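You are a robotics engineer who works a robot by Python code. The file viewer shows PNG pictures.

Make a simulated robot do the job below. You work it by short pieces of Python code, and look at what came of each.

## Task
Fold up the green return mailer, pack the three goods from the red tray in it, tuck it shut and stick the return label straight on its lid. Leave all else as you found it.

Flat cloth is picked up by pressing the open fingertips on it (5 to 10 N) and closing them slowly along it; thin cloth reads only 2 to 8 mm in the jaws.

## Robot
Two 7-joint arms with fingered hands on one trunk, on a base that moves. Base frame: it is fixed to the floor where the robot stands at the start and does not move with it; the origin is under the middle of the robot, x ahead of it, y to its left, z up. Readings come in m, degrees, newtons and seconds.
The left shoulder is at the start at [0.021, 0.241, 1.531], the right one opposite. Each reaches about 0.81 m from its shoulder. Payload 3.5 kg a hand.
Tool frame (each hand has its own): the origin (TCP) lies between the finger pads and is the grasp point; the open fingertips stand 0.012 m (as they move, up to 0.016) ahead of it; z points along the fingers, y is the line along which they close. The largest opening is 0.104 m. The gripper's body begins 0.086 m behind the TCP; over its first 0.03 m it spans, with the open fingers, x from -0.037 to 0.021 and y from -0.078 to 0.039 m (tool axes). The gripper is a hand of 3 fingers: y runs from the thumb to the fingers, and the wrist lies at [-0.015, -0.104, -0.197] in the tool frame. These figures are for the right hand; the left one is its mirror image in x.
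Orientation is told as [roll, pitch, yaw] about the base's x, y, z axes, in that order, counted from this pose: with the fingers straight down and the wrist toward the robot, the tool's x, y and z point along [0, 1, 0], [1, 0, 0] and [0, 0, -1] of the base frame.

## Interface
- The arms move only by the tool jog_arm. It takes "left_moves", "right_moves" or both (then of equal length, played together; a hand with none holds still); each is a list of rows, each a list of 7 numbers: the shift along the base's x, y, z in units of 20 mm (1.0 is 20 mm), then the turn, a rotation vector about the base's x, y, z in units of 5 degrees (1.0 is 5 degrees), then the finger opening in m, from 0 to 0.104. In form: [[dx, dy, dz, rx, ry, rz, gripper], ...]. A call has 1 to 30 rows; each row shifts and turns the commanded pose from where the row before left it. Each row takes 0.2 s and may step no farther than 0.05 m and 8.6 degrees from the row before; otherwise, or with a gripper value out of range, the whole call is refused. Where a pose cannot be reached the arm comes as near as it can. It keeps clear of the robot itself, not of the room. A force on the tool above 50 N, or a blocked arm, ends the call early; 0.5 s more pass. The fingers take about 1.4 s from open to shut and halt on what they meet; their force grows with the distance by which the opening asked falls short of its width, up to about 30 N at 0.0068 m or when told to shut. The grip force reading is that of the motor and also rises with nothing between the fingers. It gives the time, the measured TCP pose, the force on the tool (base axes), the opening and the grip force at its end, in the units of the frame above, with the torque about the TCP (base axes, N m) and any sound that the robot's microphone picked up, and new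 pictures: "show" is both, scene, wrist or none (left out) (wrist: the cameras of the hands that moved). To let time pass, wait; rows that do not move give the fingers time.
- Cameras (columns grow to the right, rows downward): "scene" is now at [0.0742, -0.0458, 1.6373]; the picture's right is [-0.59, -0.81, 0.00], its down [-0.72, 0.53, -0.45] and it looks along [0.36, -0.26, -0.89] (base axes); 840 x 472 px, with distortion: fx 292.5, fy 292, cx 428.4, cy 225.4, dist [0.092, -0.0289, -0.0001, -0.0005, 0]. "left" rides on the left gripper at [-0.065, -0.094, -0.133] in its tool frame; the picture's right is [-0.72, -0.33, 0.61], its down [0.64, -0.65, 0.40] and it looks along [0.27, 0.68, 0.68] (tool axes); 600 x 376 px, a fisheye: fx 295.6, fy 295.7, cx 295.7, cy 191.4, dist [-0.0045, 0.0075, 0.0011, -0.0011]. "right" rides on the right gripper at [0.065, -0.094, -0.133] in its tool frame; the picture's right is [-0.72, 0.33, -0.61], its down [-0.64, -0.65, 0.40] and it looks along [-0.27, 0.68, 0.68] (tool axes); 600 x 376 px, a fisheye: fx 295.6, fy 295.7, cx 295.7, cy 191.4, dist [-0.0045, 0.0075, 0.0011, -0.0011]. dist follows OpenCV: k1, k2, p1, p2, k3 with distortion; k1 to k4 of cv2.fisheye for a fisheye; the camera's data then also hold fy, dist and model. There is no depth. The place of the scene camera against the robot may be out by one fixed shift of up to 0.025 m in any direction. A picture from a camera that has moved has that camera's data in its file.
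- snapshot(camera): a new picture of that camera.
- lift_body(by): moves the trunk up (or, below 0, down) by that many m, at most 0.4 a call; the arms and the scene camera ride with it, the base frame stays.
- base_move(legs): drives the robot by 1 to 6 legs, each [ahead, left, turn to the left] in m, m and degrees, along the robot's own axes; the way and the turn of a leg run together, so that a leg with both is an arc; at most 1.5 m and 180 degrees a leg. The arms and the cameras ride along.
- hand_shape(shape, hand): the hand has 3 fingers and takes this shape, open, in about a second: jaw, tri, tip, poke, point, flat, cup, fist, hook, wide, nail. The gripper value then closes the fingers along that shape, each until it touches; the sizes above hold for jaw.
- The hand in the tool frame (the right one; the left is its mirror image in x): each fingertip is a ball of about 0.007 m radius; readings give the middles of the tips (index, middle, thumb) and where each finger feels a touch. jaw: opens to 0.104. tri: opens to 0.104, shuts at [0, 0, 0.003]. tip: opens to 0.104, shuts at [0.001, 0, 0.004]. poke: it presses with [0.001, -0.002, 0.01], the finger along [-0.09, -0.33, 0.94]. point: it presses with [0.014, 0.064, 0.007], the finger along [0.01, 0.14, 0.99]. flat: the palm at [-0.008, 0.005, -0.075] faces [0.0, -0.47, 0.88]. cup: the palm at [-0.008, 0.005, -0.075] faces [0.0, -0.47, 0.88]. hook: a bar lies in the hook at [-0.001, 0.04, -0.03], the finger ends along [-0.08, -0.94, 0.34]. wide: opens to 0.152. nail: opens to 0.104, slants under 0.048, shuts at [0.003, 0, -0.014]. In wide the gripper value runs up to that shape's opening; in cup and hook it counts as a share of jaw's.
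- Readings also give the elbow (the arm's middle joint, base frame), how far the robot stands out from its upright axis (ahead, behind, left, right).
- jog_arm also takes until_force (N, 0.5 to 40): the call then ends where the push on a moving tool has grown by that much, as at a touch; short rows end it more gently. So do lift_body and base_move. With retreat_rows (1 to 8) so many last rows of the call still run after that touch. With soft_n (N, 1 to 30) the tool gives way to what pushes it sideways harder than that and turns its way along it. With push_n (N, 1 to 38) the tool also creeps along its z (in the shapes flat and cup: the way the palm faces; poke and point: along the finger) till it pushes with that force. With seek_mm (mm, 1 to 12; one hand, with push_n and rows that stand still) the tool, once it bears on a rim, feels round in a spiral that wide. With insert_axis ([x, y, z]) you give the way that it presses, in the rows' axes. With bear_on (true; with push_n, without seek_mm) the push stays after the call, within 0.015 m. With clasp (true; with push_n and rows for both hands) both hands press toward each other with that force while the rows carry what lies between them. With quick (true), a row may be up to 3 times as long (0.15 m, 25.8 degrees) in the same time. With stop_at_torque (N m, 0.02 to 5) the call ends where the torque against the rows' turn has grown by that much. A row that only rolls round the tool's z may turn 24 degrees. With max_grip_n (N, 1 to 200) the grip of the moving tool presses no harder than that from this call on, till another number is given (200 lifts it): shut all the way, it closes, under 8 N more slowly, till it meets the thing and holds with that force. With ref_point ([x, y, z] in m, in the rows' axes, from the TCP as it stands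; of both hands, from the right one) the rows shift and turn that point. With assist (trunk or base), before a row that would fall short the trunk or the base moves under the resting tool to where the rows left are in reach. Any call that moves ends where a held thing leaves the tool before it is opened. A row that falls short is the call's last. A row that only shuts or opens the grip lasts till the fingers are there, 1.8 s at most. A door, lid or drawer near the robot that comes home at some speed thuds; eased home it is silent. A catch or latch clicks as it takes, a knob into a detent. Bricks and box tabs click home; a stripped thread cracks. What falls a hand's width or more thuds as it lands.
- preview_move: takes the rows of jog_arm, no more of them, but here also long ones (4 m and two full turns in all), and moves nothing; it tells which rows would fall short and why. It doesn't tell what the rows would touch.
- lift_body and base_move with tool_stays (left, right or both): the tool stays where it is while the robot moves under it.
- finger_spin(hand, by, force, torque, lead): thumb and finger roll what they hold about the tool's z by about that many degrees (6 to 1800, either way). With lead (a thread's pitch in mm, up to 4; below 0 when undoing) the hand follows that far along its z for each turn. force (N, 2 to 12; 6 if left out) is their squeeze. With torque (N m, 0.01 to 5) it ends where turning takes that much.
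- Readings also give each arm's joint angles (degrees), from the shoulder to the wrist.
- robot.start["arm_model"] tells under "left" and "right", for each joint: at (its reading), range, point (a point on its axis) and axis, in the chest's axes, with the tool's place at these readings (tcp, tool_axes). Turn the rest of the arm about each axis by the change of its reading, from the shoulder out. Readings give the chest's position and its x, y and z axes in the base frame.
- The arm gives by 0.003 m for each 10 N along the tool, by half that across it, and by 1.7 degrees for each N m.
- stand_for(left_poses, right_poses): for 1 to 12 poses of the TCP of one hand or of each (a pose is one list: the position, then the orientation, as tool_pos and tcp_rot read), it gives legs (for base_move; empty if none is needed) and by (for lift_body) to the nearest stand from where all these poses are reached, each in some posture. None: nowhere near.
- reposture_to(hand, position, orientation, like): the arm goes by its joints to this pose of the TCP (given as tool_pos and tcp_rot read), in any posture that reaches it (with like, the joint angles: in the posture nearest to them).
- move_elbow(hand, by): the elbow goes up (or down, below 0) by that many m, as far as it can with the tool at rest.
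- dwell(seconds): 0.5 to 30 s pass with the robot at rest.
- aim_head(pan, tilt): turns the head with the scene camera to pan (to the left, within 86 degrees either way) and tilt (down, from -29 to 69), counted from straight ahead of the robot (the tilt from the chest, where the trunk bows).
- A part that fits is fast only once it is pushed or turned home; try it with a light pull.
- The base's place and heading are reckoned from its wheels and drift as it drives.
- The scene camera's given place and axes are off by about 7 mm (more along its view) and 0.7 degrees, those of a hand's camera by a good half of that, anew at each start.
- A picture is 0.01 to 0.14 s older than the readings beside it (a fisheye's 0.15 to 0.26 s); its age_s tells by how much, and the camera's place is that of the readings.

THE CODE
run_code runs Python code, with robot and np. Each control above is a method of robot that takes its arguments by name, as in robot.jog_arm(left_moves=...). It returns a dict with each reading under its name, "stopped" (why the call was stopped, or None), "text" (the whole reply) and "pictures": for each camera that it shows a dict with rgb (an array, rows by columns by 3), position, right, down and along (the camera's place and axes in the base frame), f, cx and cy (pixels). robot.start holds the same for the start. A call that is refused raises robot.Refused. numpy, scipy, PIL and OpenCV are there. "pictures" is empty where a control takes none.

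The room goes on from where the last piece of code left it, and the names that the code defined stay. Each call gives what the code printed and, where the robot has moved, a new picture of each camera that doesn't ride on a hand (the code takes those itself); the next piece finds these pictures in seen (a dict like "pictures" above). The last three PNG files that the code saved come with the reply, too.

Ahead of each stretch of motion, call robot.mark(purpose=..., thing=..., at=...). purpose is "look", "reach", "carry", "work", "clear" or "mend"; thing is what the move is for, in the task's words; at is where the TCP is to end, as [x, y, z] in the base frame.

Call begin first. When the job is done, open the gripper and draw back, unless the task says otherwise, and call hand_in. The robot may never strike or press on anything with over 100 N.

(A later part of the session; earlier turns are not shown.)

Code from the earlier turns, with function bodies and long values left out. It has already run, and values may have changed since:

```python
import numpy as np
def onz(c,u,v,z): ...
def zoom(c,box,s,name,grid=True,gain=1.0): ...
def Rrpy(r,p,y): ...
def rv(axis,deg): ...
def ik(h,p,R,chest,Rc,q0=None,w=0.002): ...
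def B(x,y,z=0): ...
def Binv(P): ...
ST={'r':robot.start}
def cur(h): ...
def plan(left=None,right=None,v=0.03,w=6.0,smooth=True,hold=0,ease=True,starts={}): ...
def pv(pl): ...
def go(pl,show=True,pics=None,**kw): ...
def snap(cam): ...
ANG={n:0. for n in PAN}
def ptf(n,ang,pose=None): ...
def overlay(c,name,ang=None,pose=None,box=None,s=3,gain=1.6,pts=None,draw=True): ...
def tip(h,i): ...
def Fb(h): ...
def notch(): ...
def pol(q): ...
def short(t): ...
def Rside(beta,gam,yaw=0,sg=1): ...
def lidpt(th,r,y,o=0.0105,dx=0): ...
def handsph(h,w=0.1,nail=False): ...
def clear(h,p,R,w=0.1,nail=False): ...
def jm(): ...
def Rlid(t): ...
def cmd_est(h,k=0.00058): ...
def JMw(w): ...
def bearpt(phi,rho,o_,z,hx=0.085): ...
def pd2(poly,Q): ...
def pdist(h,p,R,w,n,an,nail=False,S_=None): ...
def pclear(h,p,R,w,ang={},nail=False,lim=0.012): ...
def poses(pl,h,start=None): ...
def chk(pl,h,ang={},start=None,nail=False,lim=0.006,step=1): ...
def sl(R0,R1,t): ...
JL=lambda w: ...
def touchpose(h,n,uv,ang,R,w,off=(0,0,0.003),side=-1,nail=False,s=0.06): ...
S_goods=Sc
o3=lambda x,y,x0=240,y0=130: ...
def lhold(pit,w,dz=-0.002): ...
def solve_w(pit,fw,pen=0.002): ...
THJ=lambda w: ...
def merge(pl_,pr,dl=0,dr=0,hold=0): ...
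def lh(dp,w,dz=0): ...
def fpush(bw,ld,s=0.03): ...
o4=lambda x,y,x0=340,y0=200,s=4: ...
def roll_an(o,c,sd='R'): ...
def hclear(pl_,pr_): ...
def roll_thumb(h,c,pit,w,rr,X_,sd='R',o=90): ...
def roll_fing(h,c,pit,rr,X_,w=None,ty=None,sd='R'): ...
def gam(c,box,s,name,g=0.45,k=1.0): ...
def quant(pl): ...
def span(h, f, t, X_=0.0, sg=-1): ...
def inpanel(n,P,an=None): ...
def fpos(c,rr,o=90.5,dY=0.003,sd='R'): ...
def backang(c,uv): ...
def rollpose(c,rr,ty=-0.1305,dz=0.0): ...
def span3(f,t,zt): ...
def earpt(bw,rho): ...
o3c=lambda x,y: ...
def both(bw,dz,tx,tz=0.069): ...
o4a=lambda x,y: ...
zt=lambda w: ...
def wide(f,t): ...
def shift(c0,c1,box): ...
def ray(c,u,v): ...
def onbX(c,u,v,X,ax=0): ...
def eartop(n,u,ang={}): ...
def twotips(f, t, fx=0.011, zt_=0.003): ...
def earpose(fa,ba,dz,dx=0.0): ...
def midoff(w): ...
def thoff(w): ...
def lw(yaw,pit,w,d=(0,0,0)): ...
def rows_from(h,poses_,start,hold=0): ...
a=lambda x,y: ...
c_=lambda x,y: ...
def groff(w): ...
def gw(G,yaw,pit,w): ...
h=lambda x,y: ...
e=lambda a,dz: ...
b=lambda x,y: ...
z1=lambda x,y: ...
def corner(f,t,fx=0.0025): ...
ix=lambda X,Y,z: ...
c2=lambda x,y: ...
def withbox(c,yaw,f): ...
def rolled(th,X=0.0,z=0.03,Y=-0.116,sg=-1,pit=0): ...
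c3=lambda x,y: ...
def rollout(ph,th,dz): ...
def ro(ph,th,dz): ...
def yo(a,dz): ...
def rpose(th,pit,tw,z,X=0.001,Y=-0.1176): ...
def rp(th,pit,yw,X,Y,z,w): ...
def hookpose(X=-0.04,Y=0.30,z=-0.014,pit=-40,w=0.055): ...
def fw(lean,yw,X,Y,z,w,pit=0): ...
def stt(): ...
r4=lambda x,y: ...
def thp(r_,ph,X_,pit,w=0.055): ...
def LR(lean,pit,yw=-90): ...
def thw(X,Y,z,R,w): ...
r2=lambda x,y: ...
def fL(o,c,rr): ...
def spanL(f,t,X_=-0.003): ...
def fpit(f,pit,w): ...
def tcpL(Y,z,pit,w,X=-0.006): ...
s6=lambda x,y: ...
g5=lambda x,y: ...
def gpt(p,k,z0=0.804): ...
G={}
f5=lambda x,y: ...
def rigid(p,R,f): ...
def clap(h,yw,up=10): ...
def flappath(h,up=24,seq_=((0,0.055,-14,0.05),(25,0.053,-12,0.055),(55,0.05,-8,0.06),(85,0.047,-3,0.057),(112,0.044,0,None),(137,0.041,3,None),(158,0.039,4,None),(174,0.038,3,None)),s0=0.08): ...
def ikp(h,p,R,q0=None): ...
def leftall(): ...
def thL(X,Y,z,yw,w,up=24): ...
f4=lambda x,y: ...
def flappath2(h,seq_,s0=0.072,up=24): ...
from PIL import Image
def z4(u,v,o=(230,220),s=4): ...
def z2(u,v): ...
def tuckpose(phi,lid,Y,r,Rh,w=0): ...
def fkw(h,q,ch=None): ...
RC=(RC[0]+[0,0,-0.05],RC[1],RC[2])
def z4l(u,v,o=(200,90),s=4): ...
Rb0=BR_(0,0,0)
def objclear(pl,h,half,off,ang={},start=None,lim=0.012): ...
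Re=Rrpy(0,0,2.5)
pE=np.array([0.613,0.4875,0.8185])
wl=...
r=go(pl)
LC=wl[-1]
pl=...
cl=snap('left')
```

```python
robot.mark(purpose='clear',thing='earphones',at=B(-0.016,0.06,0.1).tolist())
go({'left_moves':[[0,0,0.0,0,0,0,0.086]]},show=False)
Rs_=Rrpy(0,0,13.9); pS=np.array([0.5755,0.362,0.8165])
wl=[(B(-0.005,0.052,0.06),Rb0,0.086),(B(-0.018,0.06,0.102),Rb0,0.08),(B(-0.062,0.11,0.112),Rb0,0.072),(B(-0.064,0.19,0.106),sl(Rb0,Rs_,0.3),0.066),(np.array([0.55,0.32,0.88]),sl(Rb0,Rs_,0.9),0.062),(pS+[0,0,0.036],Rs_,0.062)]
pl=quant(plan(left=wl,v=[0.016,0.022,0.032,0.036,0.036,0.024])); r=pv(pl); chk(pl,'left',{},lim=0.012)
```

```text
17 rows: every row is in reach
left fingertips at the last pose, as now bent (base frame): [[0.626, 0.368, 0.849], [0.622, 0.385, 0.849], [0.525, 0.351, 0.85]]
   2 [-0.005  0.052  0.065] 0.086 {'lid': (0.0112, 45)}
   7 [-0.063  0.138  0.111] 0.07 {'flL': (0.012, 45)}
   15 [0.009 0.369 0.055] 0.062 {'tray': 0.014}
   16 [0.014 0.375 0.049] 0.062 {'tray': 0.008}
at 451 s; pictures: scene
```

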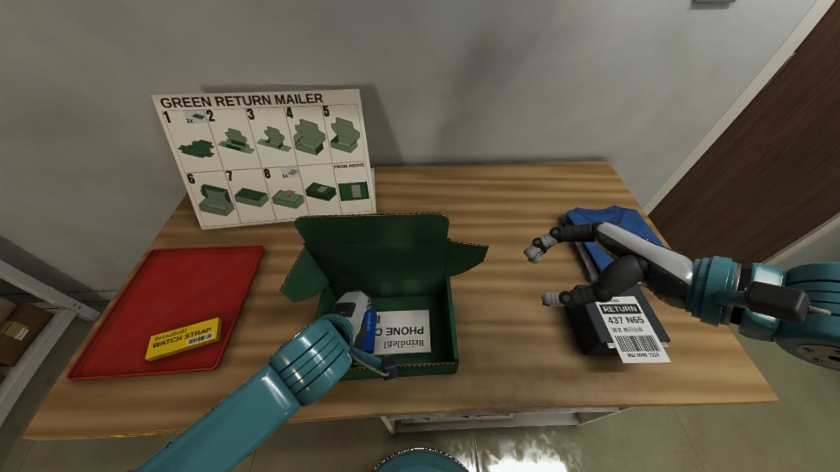

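```python
robot.mark(purpose='reach',thing='watch strap',at=pS.tolist())
go(pl); LC=wl[-1]
cl=snap('left'); cs=snap('scene')
pts=[gpt(G['strap'],k) for k in [(1,1,1),(1,-1,1),(-1,1,1),(-1,-1,1),(-1,-1,0)]]+[np.r_[tip('left',i)[:2],0.818] for i in range(3)]
overlay(cl,'l.png',box=(200,120,520,376),s=4,gain=1.5,pts=pts,draw=False)
overlay(cs,'s.png',box=(230,190,530,400),s=4,gain=1.4,draw=False)
```

```text
stopped: None | t 454.5
left pos [0.5765, 0.3618, 0.8543] box [0.0145 0.3751 0.051 ] rot [0.0, 0.3, 14.0] F [1.3, -1.2, -0.2] T [0.04, -0.02, 0.01] w 0.0636 gf 0.1 q [-5.2, 58.9, -18.9, 107.0, 21.2, -49.4, 53.2]
right pos [0.5247, -0.2323, 1.0627] box [-0.029  -0.2197  0.2594] rot [54.9, -0.2, -0.1] F [-0.6, 0.3, 0.3] T [0.0, 0.0, 0.0] w 0.0475 gf 0.2 q [-16.8, 83.1, -12.0, 137.0, 44.1, -11.4, 85.2]
  > left joints allow a turn about the tool's z of: [30.0, -200.0]
at 454 s; pictures: scene, l.png, s.png
```

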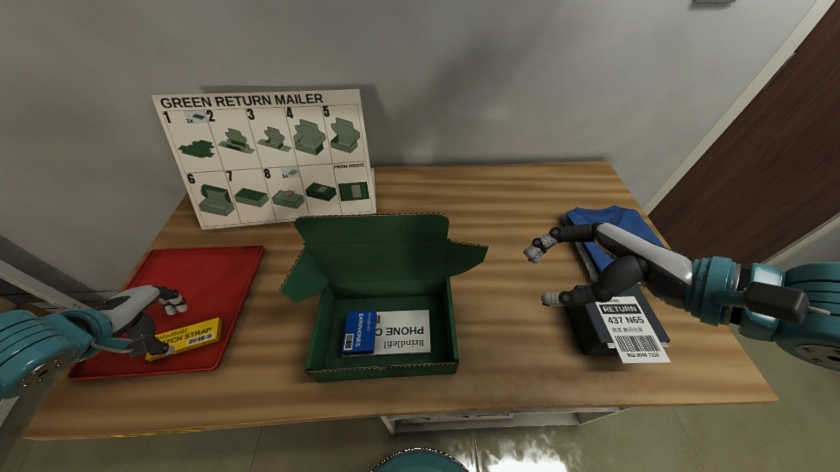

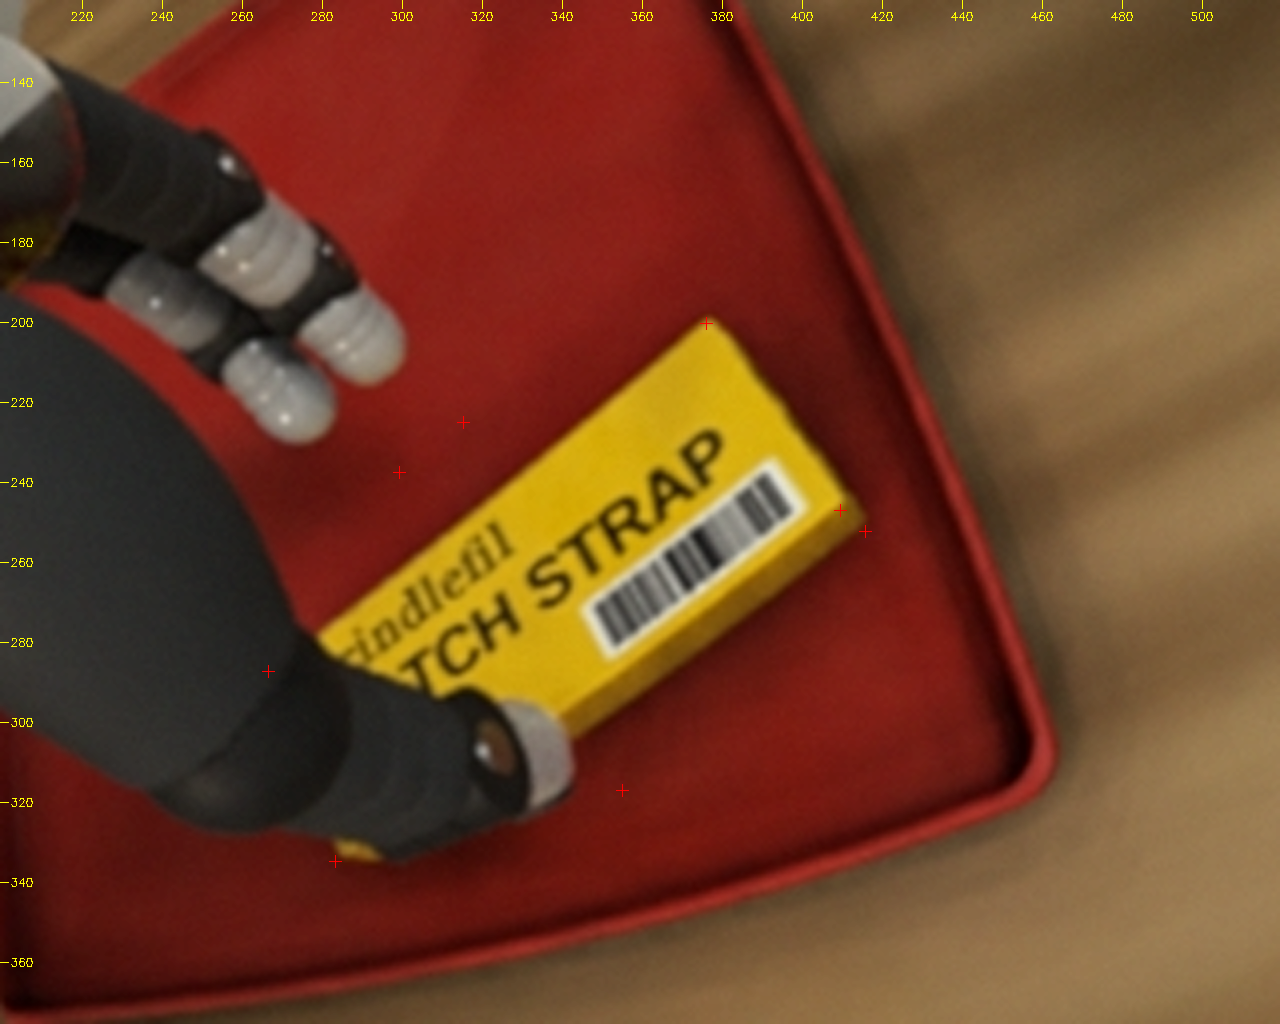

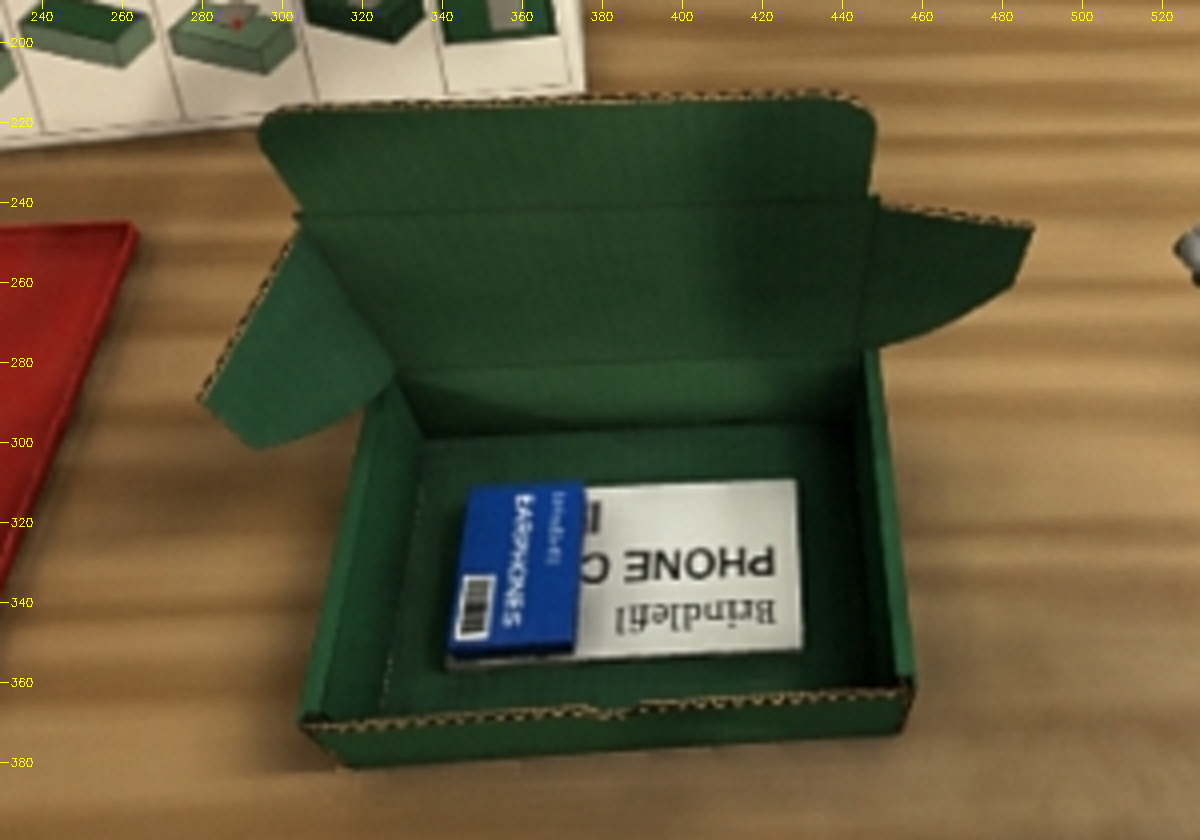

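```python
o=(230,190)
for uv,z in [((586,484),0.031),((577,650),0.031),((470,487),0.031),((796,480),0.011),((803,650),0.011),((447,668),0.011)]: print(np.round(Binv(onz(cs,*z4(*uv,o=o),0.8033+z)),4))
pS=np.array([0.5765,0.3612,0.8167])
pl=plan(left=[(pS,Rs_,0.062)],v=0.011,starts={'left':LC}); pl['left_moves'].append([0,0,0,0,0,0,0.03])
r=pv(pl)
if 'every row' in r['text']:
    go(pl,max_grip_n=10); LC=(pS,Rs_,0.03)
    cl=snap('left'); overlay(cl,'l.png',box=(200,120,520,376),s=3,gain=1.5,draw=False)
    wl=[(pS+[0,-0.002,0.03],Rs_,0.03),(np.array([0.535,0.29,0.895]),sl(Rs_,Rb0,0.4),0.03),(B(-0.06,0.18,0.116),Rb0,0.03),(B(-0.05,0.06,0.116),Rb0,0.03),(B(-0.012,-0.028,0.098),Rb0,0.03),(B(-0.004,-0.035,0.065),Rb0,0.03),(B(-0.004,-0.035,0.035),Rb0,0.03)]
    pl=plan(left=wl,v=[0.013,0.032,0.036,0.034,0.026,0.016,0.012],starts={'left':LC}); pv(pl); chk(pl,'left',{},LC,lim=0.012)
    objclear(pl,'left',np.array([0.054,0.021,0.007]),np.array([0,0,0.0058]),start=LC,lim=0.015)
    print(min(hclear(x,RC) for x in poses(pl,'left',LC)))
```

```text
[0.033  0.0242 0.031 ]
[-0.0446  0.0229  0.031 ]
[0.0348 0.0808 0.031 ]
[ 0.0383 -0.0808  0.011 ]
[-0.0443 -0.0796  0.011 ]
[-0.0423  0.0845  0.011 ]
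6 rows: every row is in reach
left fingertips at the last pose, as now bent (base frame): [[0.615, 0.365, 0.813], [0.611, 0.381, 0.813], [0.539, 0.352, 0.814]]
stopped: None | t 457.9
left pos [0.5769, 0.3616, 0.819] box [0.0149 0.3749 0.0157] rot [0.1, 0.2, 14.0] F [0.2, -0.9, 1.0] T [-0.04, -0.05, 0.0] w 0.0361 gf 9.5 q [-3.8, 53.9, -21.2, 100.5, 17.7, -45.5, 51.6]
right pos [0.5247, -0.2323, 1.0626] box [-0.029  -0.2197  0.2593] rot [54.9, -0.2, -0.1] F [-0.2, 0.1, 0.1] T [0.01, 0.03, 0.02] w 0.0475 gf 0.0 q [-16.8, 83.1, -12.0, 137.0, 44.1, -11.4, 85.2]
  > left_touch: [[-0.006, 0.0186, 0.0036], [0.0111, 0.0189, 0.0046], [-0.0001, -0.0216, 0.0034]]
  > left joints allow a turn about the tool's z of: [30.0, -190.0]
22 rows: every row is in reach
left fingertips at the last pose, as now bent (base frame): [[0.576, -0.054, 0.835], [0.576, -0.037, 0.835], [0.524, -0.048, 0.836]]
   0 [0.015 0.374 0.019] 0.03 {'tray': -0.009, 'table': 0.012}
   1 [0.015 0.374 0.032] 0.03 {'tray': -0.008}
   2 [0.014 0.372 0.046] 0.03 {'tray': 0.004}
0.1
at 458 s; pictures: scene, l.png
```

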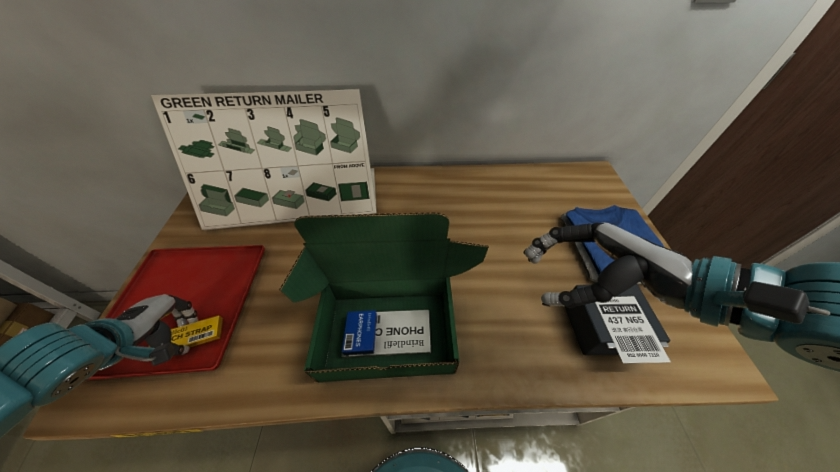

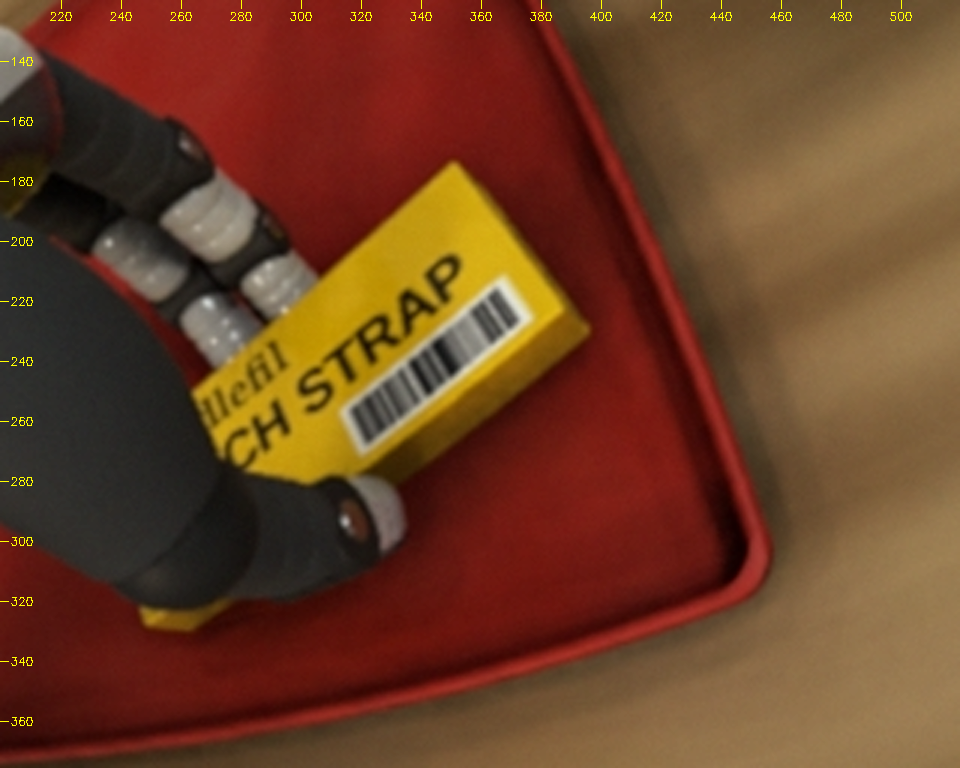

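```python
p0,R0=cur('left')
E=[R0.T@(onz(cl,*z4(u,v,o=(200,120),s=3),0.818)-p0) for u,v in [(454,161),(570,316),(140,610)]]
print(np.round(E,4))
Ys=0.0185-E[2][0]; print(Ys)
Ys=float(np.clip(Ys,-0.04,-0.03))
wl=wl[:4]+[(B(-0.012,Ys+0.007,0.098),Rb0,0.03),(B(-0.004,Ys,0.068),Rb0,0.03),(B(-0.004,Ys,0.046),Rb0,0.03)]
pl=plan(left=wl,v=[0.012,0.03,0.036,0.034,0.026,0.016,0.012],starts={'left':LC})
robot.mark(purpose='carry',thing='watch strap',at=B(-0.004,Ys,0.026).tolist())
r=go(pl); LC=wl[-1]
cl=snap('left'); cs=snap('scene'); overlay(cl,'l.png',s=2,gain=1.5,draw=False)
overlay(cs,'s.png',box=(230,190,530,400),s=4,gain=1.4,draw=False)
```

```text
[[-0.0539  0.0224  0.0008]
 [-0.0543 -0.0206  0.001 ]
 [ 0.0539 -0.0164  0.0012]]
-0.03535098352911059
stopped: None | t 462.6
left pos [0.5511, -0.0489, 0.8501] box [-0.0052 -0.0359  0.0468] rot [-0.1, 0.1, -0.6] F [0.4, -0.4, -0.7] T [0.04, 0.0, -0.01] w 0.0361 gf 10.2 q [14.2, 6.2, -55.3, 102.6, -17.7, -82.1, 55.3]
right pos [0.5246, -0.2322, 1.0626] box [-0.0291 -0.2196  0.2593] rot [54.9, -0.2, -0.1] F [-0.3, 1.1, 0.5] T [-0.01, -0.02, -0.01] w 0.0475 gf 0.0 q [-17.0, 83.2, -11.8, 137.1, 44.0, -11.4, 85.3]
  > left_touch: [[-0.0062, 0.0183, 0.0029], [0.0104, 0.0181, 0.0043], [0.0002, -0.0217, 0.0023]]
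  > left joints allow a turn about the tool's z of: [230.0, -20.0]
at 463 s; pictures: scene, l.png, s.png
```

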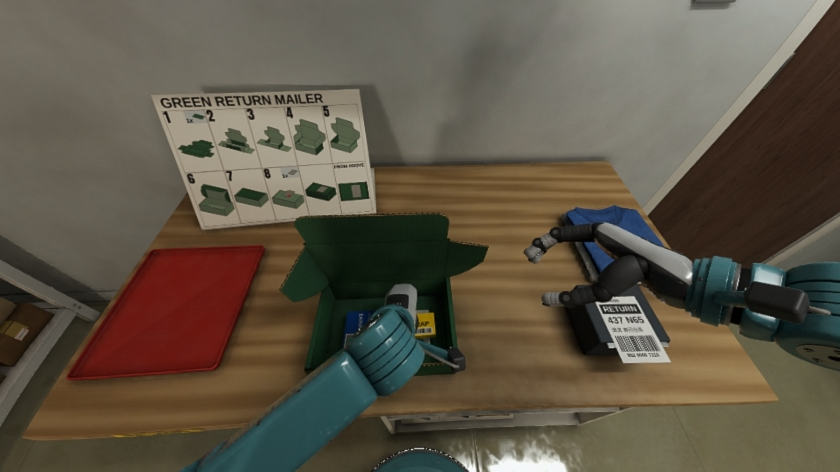

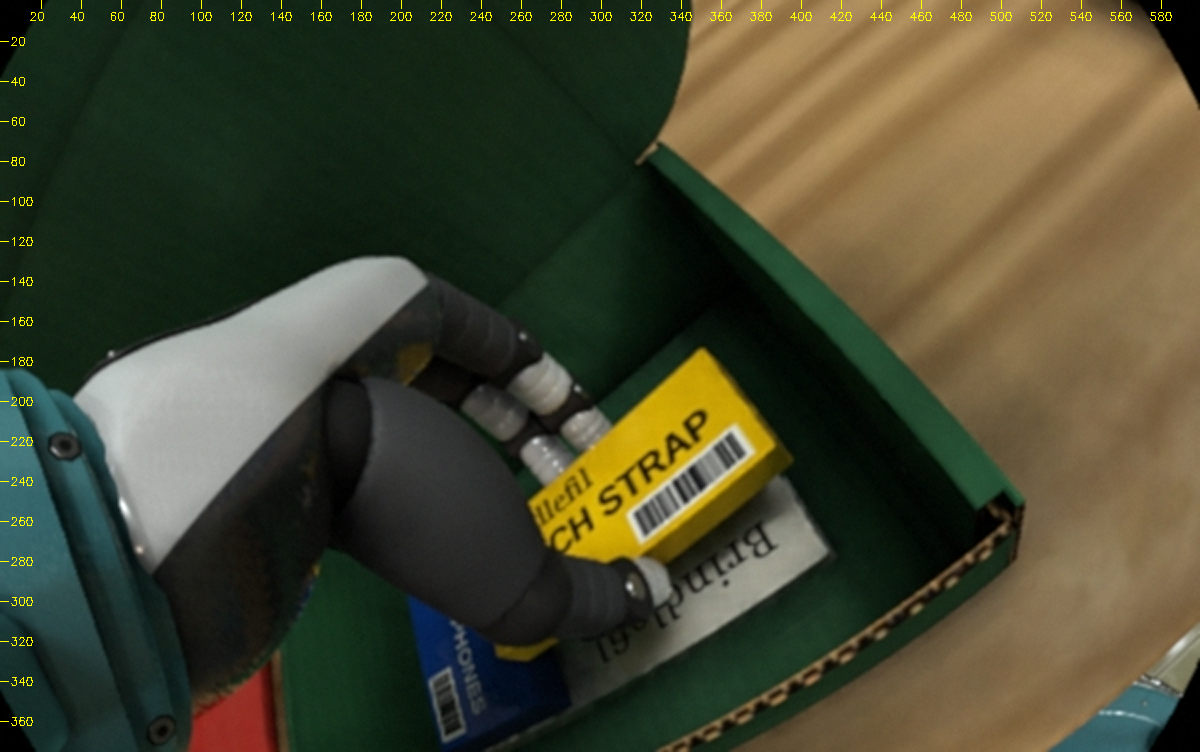

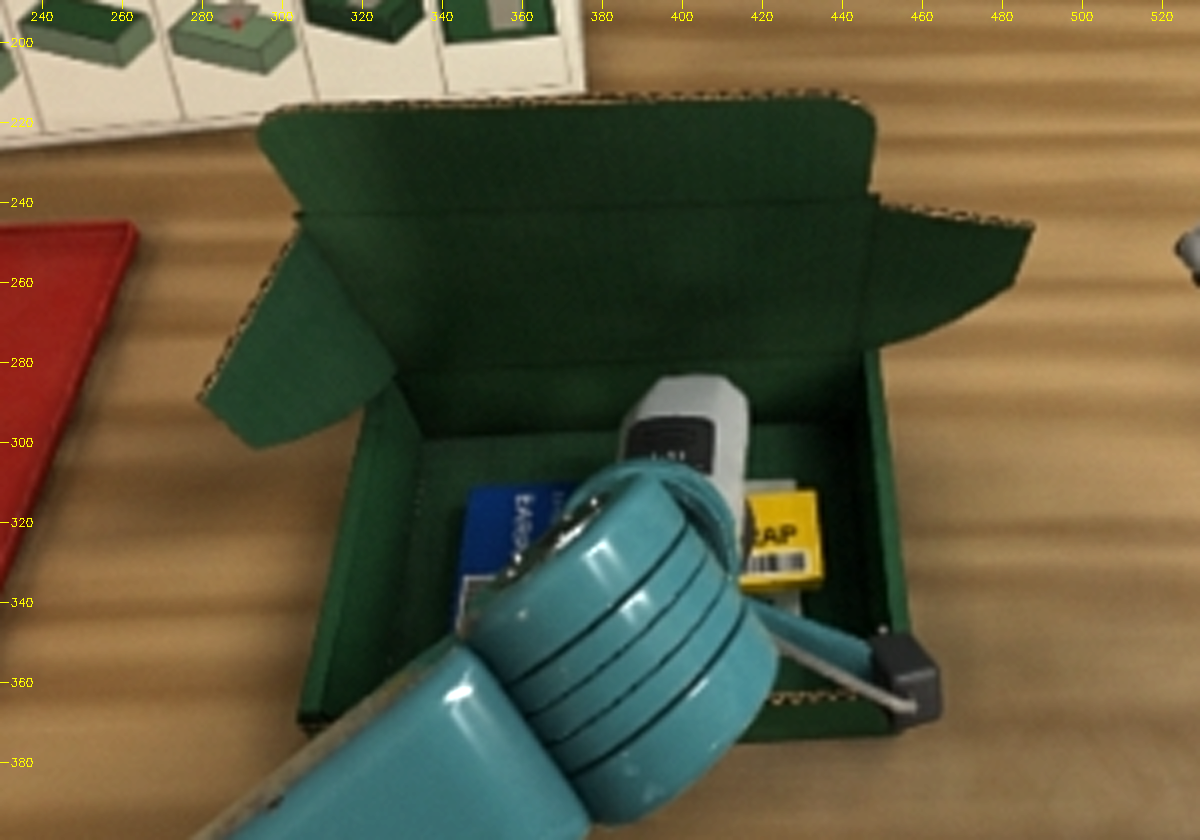

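```python
pl=plan(left=[(B(-0.004,Ys,0.021),Rb0,0.03)],v=0.005,ease=False,starts={'left':LC})
go(pl,until_force=2.0); stt()
cl=snap('left'); overlay(cl,'l.png',s=2,gain=1.5,draw=False)
```

```text
stopped: stopped in row 6 (left hand): the force on the tool changed by as much as was asked; the commanded pose now lies on the row's line, as far along as the tool got | t 464.6
left pos [0.5531, -0.0488, 0.8278] box [-0.0032 -0.0358  0.0245] rot [-0.1, 0.1, -0.6] F [0.0, 0.5, 1.8] T [-0.01, 0.04, -0.06] w 0.0351 gf 10.3 q [14.3, 6.6, -56.3, 98.4, -18.1, -78.1, 57.7]
right pos [0.5245, -0.2322, 1.0627] box [-0.0292 -0.2196  0.2594] rot [54.9, -0.2, -0.1] F [0.9, -0.1, -0.8] T [-0.01, 0.0, -0.03] w 0.0475 gf 0.0 q [-16.9, 83.1, -11.9, 137.0, 44.1, -11.4, 85.2]
  > left_touch: [[-0.0053, 0.0189, 0.0043], [0.0106, 0.0194, 0.0048], [-0.0005, -0.0236, 0.0028]]
  > left joints allow a turn about the tool's z of: [200.0, -20.0]
  > stopped in row 6 (left hand): the force on the tool changed by as much as was asked; the commanded pose now lies on the row's line, as far along as the tool got
FL [-0.   0.5  1.8] FR [ 0.9 -0.1 -0.8] L [[0.0198, -0.0403, 0.0206], [0.0217, -0.0247, 0.0205], [-0.0312, -0.0355, 0.0221]] R [[0.0029, -0.212, 0.2622], [0.0026, -0.2219, 0.2477], [-0.0625, -0.2166, 0.2583]]
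at 465 s; pictures: scene, l.png
```

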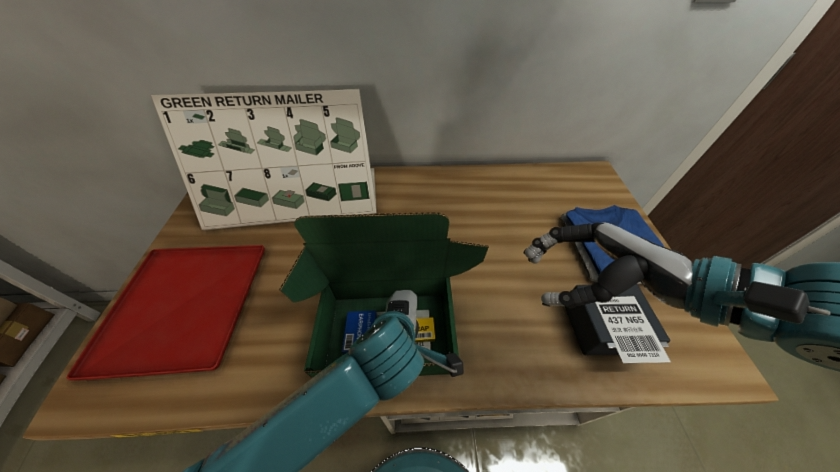

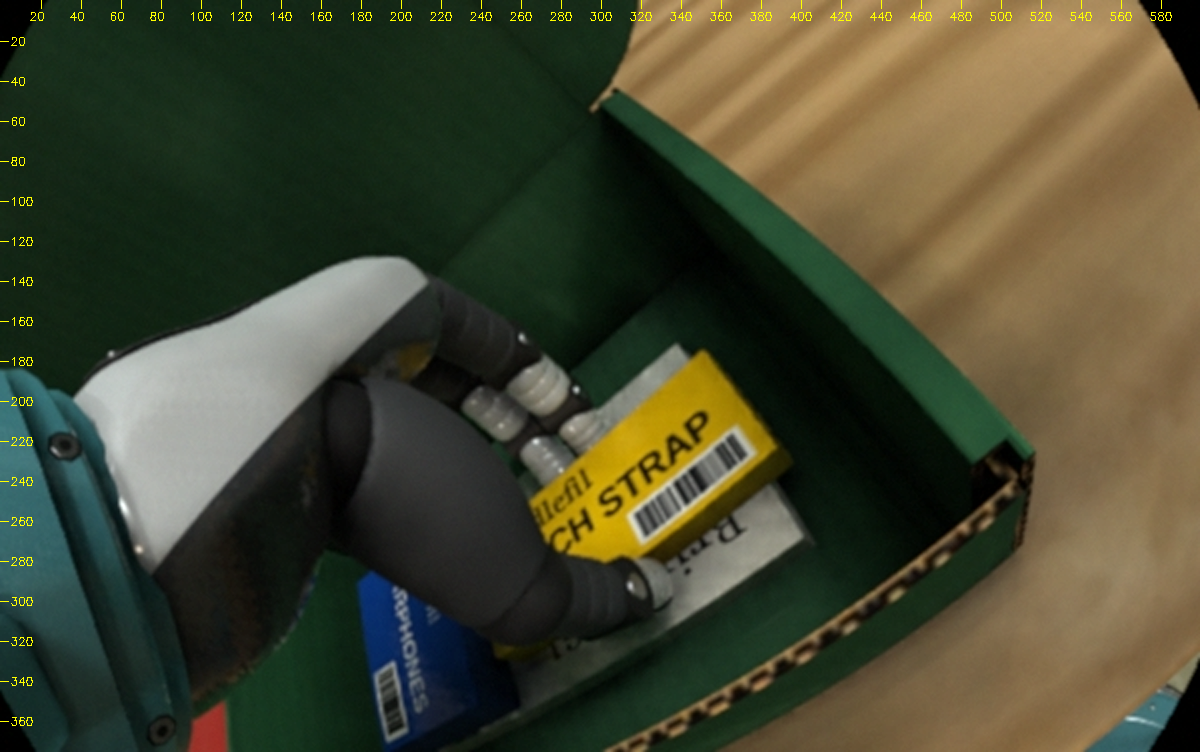

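```python
CH=np.array(ST['r']['chest position']); Rch=np.array(ST['r']['chest axes']).T
Yb=B(0,1,0)-B(0,0,0); Xb=B(1,0,0)-B(0,0,0)
LH=fw(-15,0,-0.081,0.05,0.045,0.0)
print('hold',ikp('left',LH[0],LH[1]),pclear('left',*LH[:2],0.036))
def flpinch(h,psi,lid,s,d,R,w=0):
    sd='L' if h=='left' else 'R'; sg=1 if h=='left' else -1
    Rp,t=ptf('fl'+sd,{**ANG,'fl'+sd:psi,'lid':lid})
    return t+Rp@np.array([0.155+s,sg*(0.11+d),-0.00125])-R@np.array([0,0,0.003]),R,w
q=[15,26,-45,73,1,69,31]
print('tuck')
R0=clap('right',0,30); q=ST['r']['right_joint angles']
for phi,rot in ((0,0),(30,25),(60,50),(90,75),(115,92)):
    p,R,w=tuckpose(phi,6,-0.083,0.042,rv(Yb,-(rot+7))@R0)
    q,e_,er,pts=ik('right',p,R,CH,Rch,q); print('  ',phi,rot,np.round(Binv(p),3),np.round(q).astype(int).tolist(),round(e_,3),pclear('right',p,R,0.0,{'tuck':phi}),hclear(LH,(p,R,0)))
print('flap'); q=[0,30,-30,110,60,-30,20]
for psi,lid,yw,up in ((0,6,5,20),(30,7,28,20),(60,7,52,20),(80,7,68,20),(98,7,80,20),(98,20,80,17),(96,32,80,14),(93,44,80,10)):
    P=flpinch('right',psi,lid,0.098,0.047,clap('right',yw,up))
    q,e_,er,pts=ik('right',P[0],P[1],CH,Rch,q); print('  ',psi,lid,np.round(Binv(P[0]),3),np.round(q).astype(int).tolist(),round(e_,3),'wr',np.round(P[0]+P[1]@[-0.015,-0.104,-0.197],3),'el',np.round(pts[3],2),pclear('right',*P,{'tuck':58,'flR':psi,'lid':lid},lim=0.015),hclear(LH,P))
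```

```text
hold ([-3, 32, -49, 125, -9, -64, 65], np.float64(0.0)) {}
tuck
   0 0 [ 0.055 -0.086  0.269] [20, 42, -37, 126, 36, -36, 75] 0.0 {'tuck': (-0.0026, 40)} 0.208
   30 25 [ 0.034 -0.086  0.261] [4, 38, -33, 124, 18, -11, 61] 0.0 {'tuck': (-0.0026, 40)} 0.19
   60 50 [ 0.019 -0.086  0.244] [-2, 33, -34, 112, 7, 20, 47] 0.0 {'tuck': (-0.0028, 60)} 0.156
   90 75 [ 0.016 -0.086  0.222] [3, 27, -35, 91, -1, 51, 35] 0.0 {'tuck': (-0.0039, 60)} 0.163
   115 92 [ 0.021 -0.086  0.204] [11, 20, -36, 72, -7, 73, 27] 0.0 {'tuck': (-0.0056, 60)} 0.161
flap
   0 6 [ 0.066 -0.16   0.175] [0, 33, -16, 107, 81, -29, 24] 0.0 wr [ 0.498 -0.353  1.032] el [ 0.23 -0.45  1.05] {'flR': (-0.0029, 60)} 0.233
   30 7 [ 0.04  -0.154  0.171] [-19, 0, -1, 121, 41, -32, 35] 0.0 wr [ 0.412 -0.284  1.028] el [ 0.13 -0.29  1.02] {'flR': (-0.0024, 60)} 0.21
   60 7 [ 0.022 -0.136  0.169] [-32, -21, -10, 122, -17, -14, 72] 0.0 wr [ 0.362 -0.182  1.026] el [ 0.08 -0.18  1.06] {'flR': (-0.0025, 40)} 0.125
   80 7 [ 0.015 -0.12   0.168] [-29, -16, -27, 115, -89, -37, 145] 0.0 wr [ 0.355 -0.106  1.025] el [ 0.09 -0.2   1.05] {'flR': (-0.0026, 40)} 0.049
   98 7 [ 0.014 -0.105  0.168] [-24, -21, -32, 105, -101, -54, 156] 0.0 wr [ 0.365 -0.046  1.025] el [ 0.11 -0.17  1.05] {'flR': (-0.0029, 40)} -0.009
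   98 20 [-0.004 -0.105  0.152] [-25, -17, -34, 102, -105, -57, 166] 0.0 wr [ 0.344 -0.046  0.999] el [ 0.11 -0.19  1.04] {'flR': (-0.0029, 40)} -0.006
   96 32 [-0.018 -0.107  0.134] [-12, 0, -52, 98, -90, -80, 170] 0.002 wr [ 0.328 -0.048  0.97 ] el [ 0.16 -0.27  1.01] {'flR': (-0.0027, 40)} 0.013
   93 44 [-0.028 -0.109  0.113] [-13, 1, -52, 98, -90, -80, 170] 0.011 wr [ 0.316 -0.051  0.936] el [ 0.16 -0.27  1.01] {'topR': (0.0145, 60), 'flR': (-0.0026, 40)} 0.006
at 465 s; pictures: none, as the robot has not moved
```

```python
cs=snap('scene')
print(type(S_goods), S_goods.keys() if isinstance(S_goods,dict) else None)
c0=S_goods if 'rgb' in S_goods else S_goods['scene']
print(c0['position'],cs['position'])
Image.fromarray(c0['rgb']).resize((1680,944),Image.LANCZOS).save('a.png')
zoom(cs,(140,70,400,250),5,'b.png')
```

```text
<class 'dict'> dict_keys(['position', 'right', 'down', 'along', 'f', 'cx', 'cy', 'fy', 'dist', 'model', 'age_s', 'rgb', 'raw', 'cam'])
[ 0.3381 -0.0688  1.3862] [ 0.3374 -0.0684  1.3945]
at 465 s; pictures: a.png, b.png
```

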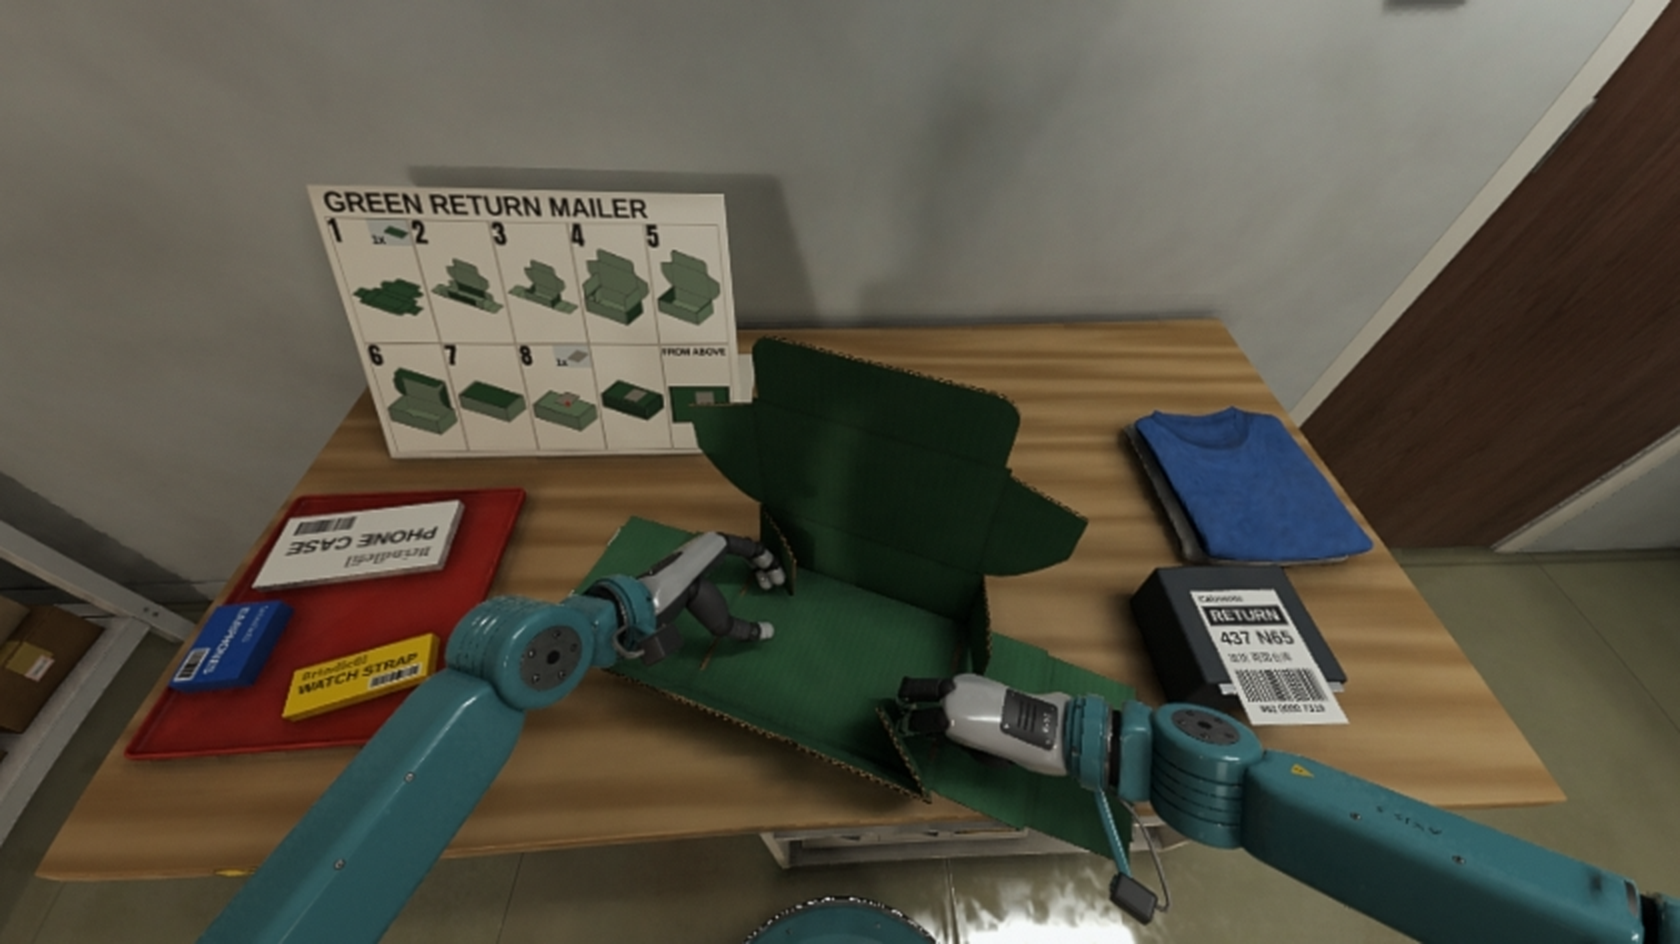

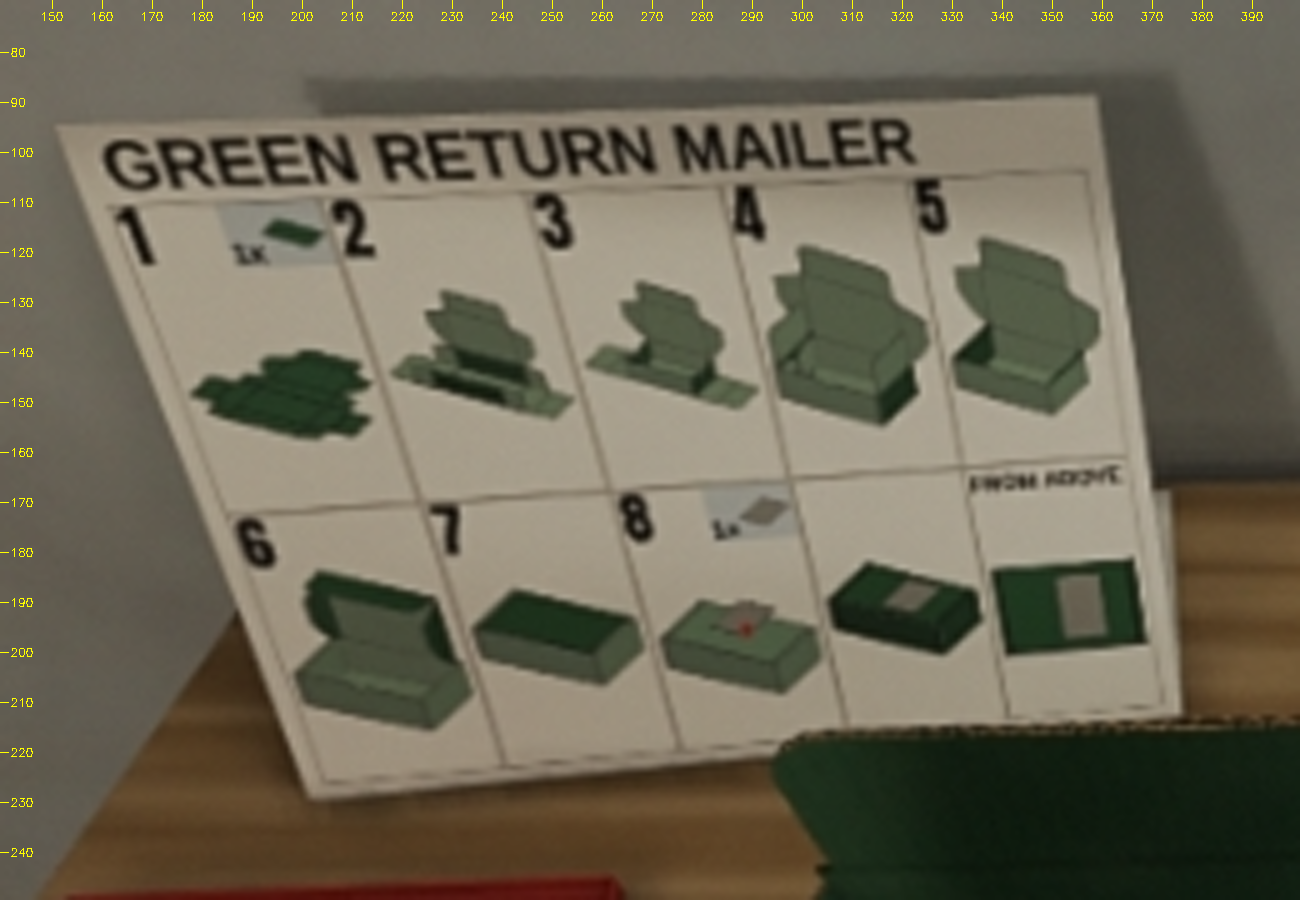

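```python
zoom(c0,(140,70,400,250),5,'a.png')
def z5(u,v): return z4(u,v,o=(140,70),s=5)
print('BL',np.round(onz(c0,*z2(391,458),0.802),3),np.round(onz(cs,*z5(309,800),0.802),3))
print('bottom edge',np.round(onz(c0,*z2(690,455),0.802),3),np.round(onz(cs,*z5(1182,715),0.802),3))
print('base back R',np.round(onz(c0,*z2(752,354),0.803),3),np.round(onz(cs,*z5(1170,490),0.803),3))
for z in (1.05,1.08):
  print('TL',np.round(onz(c0,*z2(307,184),z),3),np.round(onz(cs,*z5(55,126),z),3),'TR',np.round(onz(c0,*z2(723,194),z),3),np.round(onz(cs,*z5(1097,95),z),3))
print('tray',np.round(onz(c0,*z2(525,490),0.815),3),np.round(onz(cs,*z5(620,880),0.815),3))
print('table back',np.round(onz(cs,*z5(1250,486),0.801),3))
```

```text
BL [0.848 0.459 0.802] [0.85  0.451 0.802]
bottom edge [0.832 0.104 0.802] [0.885 0.029 0.802]
base back R [1.024 0.035 0.803] [1.075 0.045 0.803]
TL [1.029 0.474 1.05 ] [1.029 0.485 1.05 ] TR [1.012 0.035 1.05 ] [1.065 0.045 1.05 ]
TL [0.967 0.426 1.08 ] [0.969 0.437 1.08 ] TR [0.952 0.025 1.08 ] [1.002 0.035 1.08 ]
tray [0.779 0.282 0.815] [0.781 0.283 0.815]
table back [ 1.08  -0.005  0.801]
at 465 s; pictures: a.png
```

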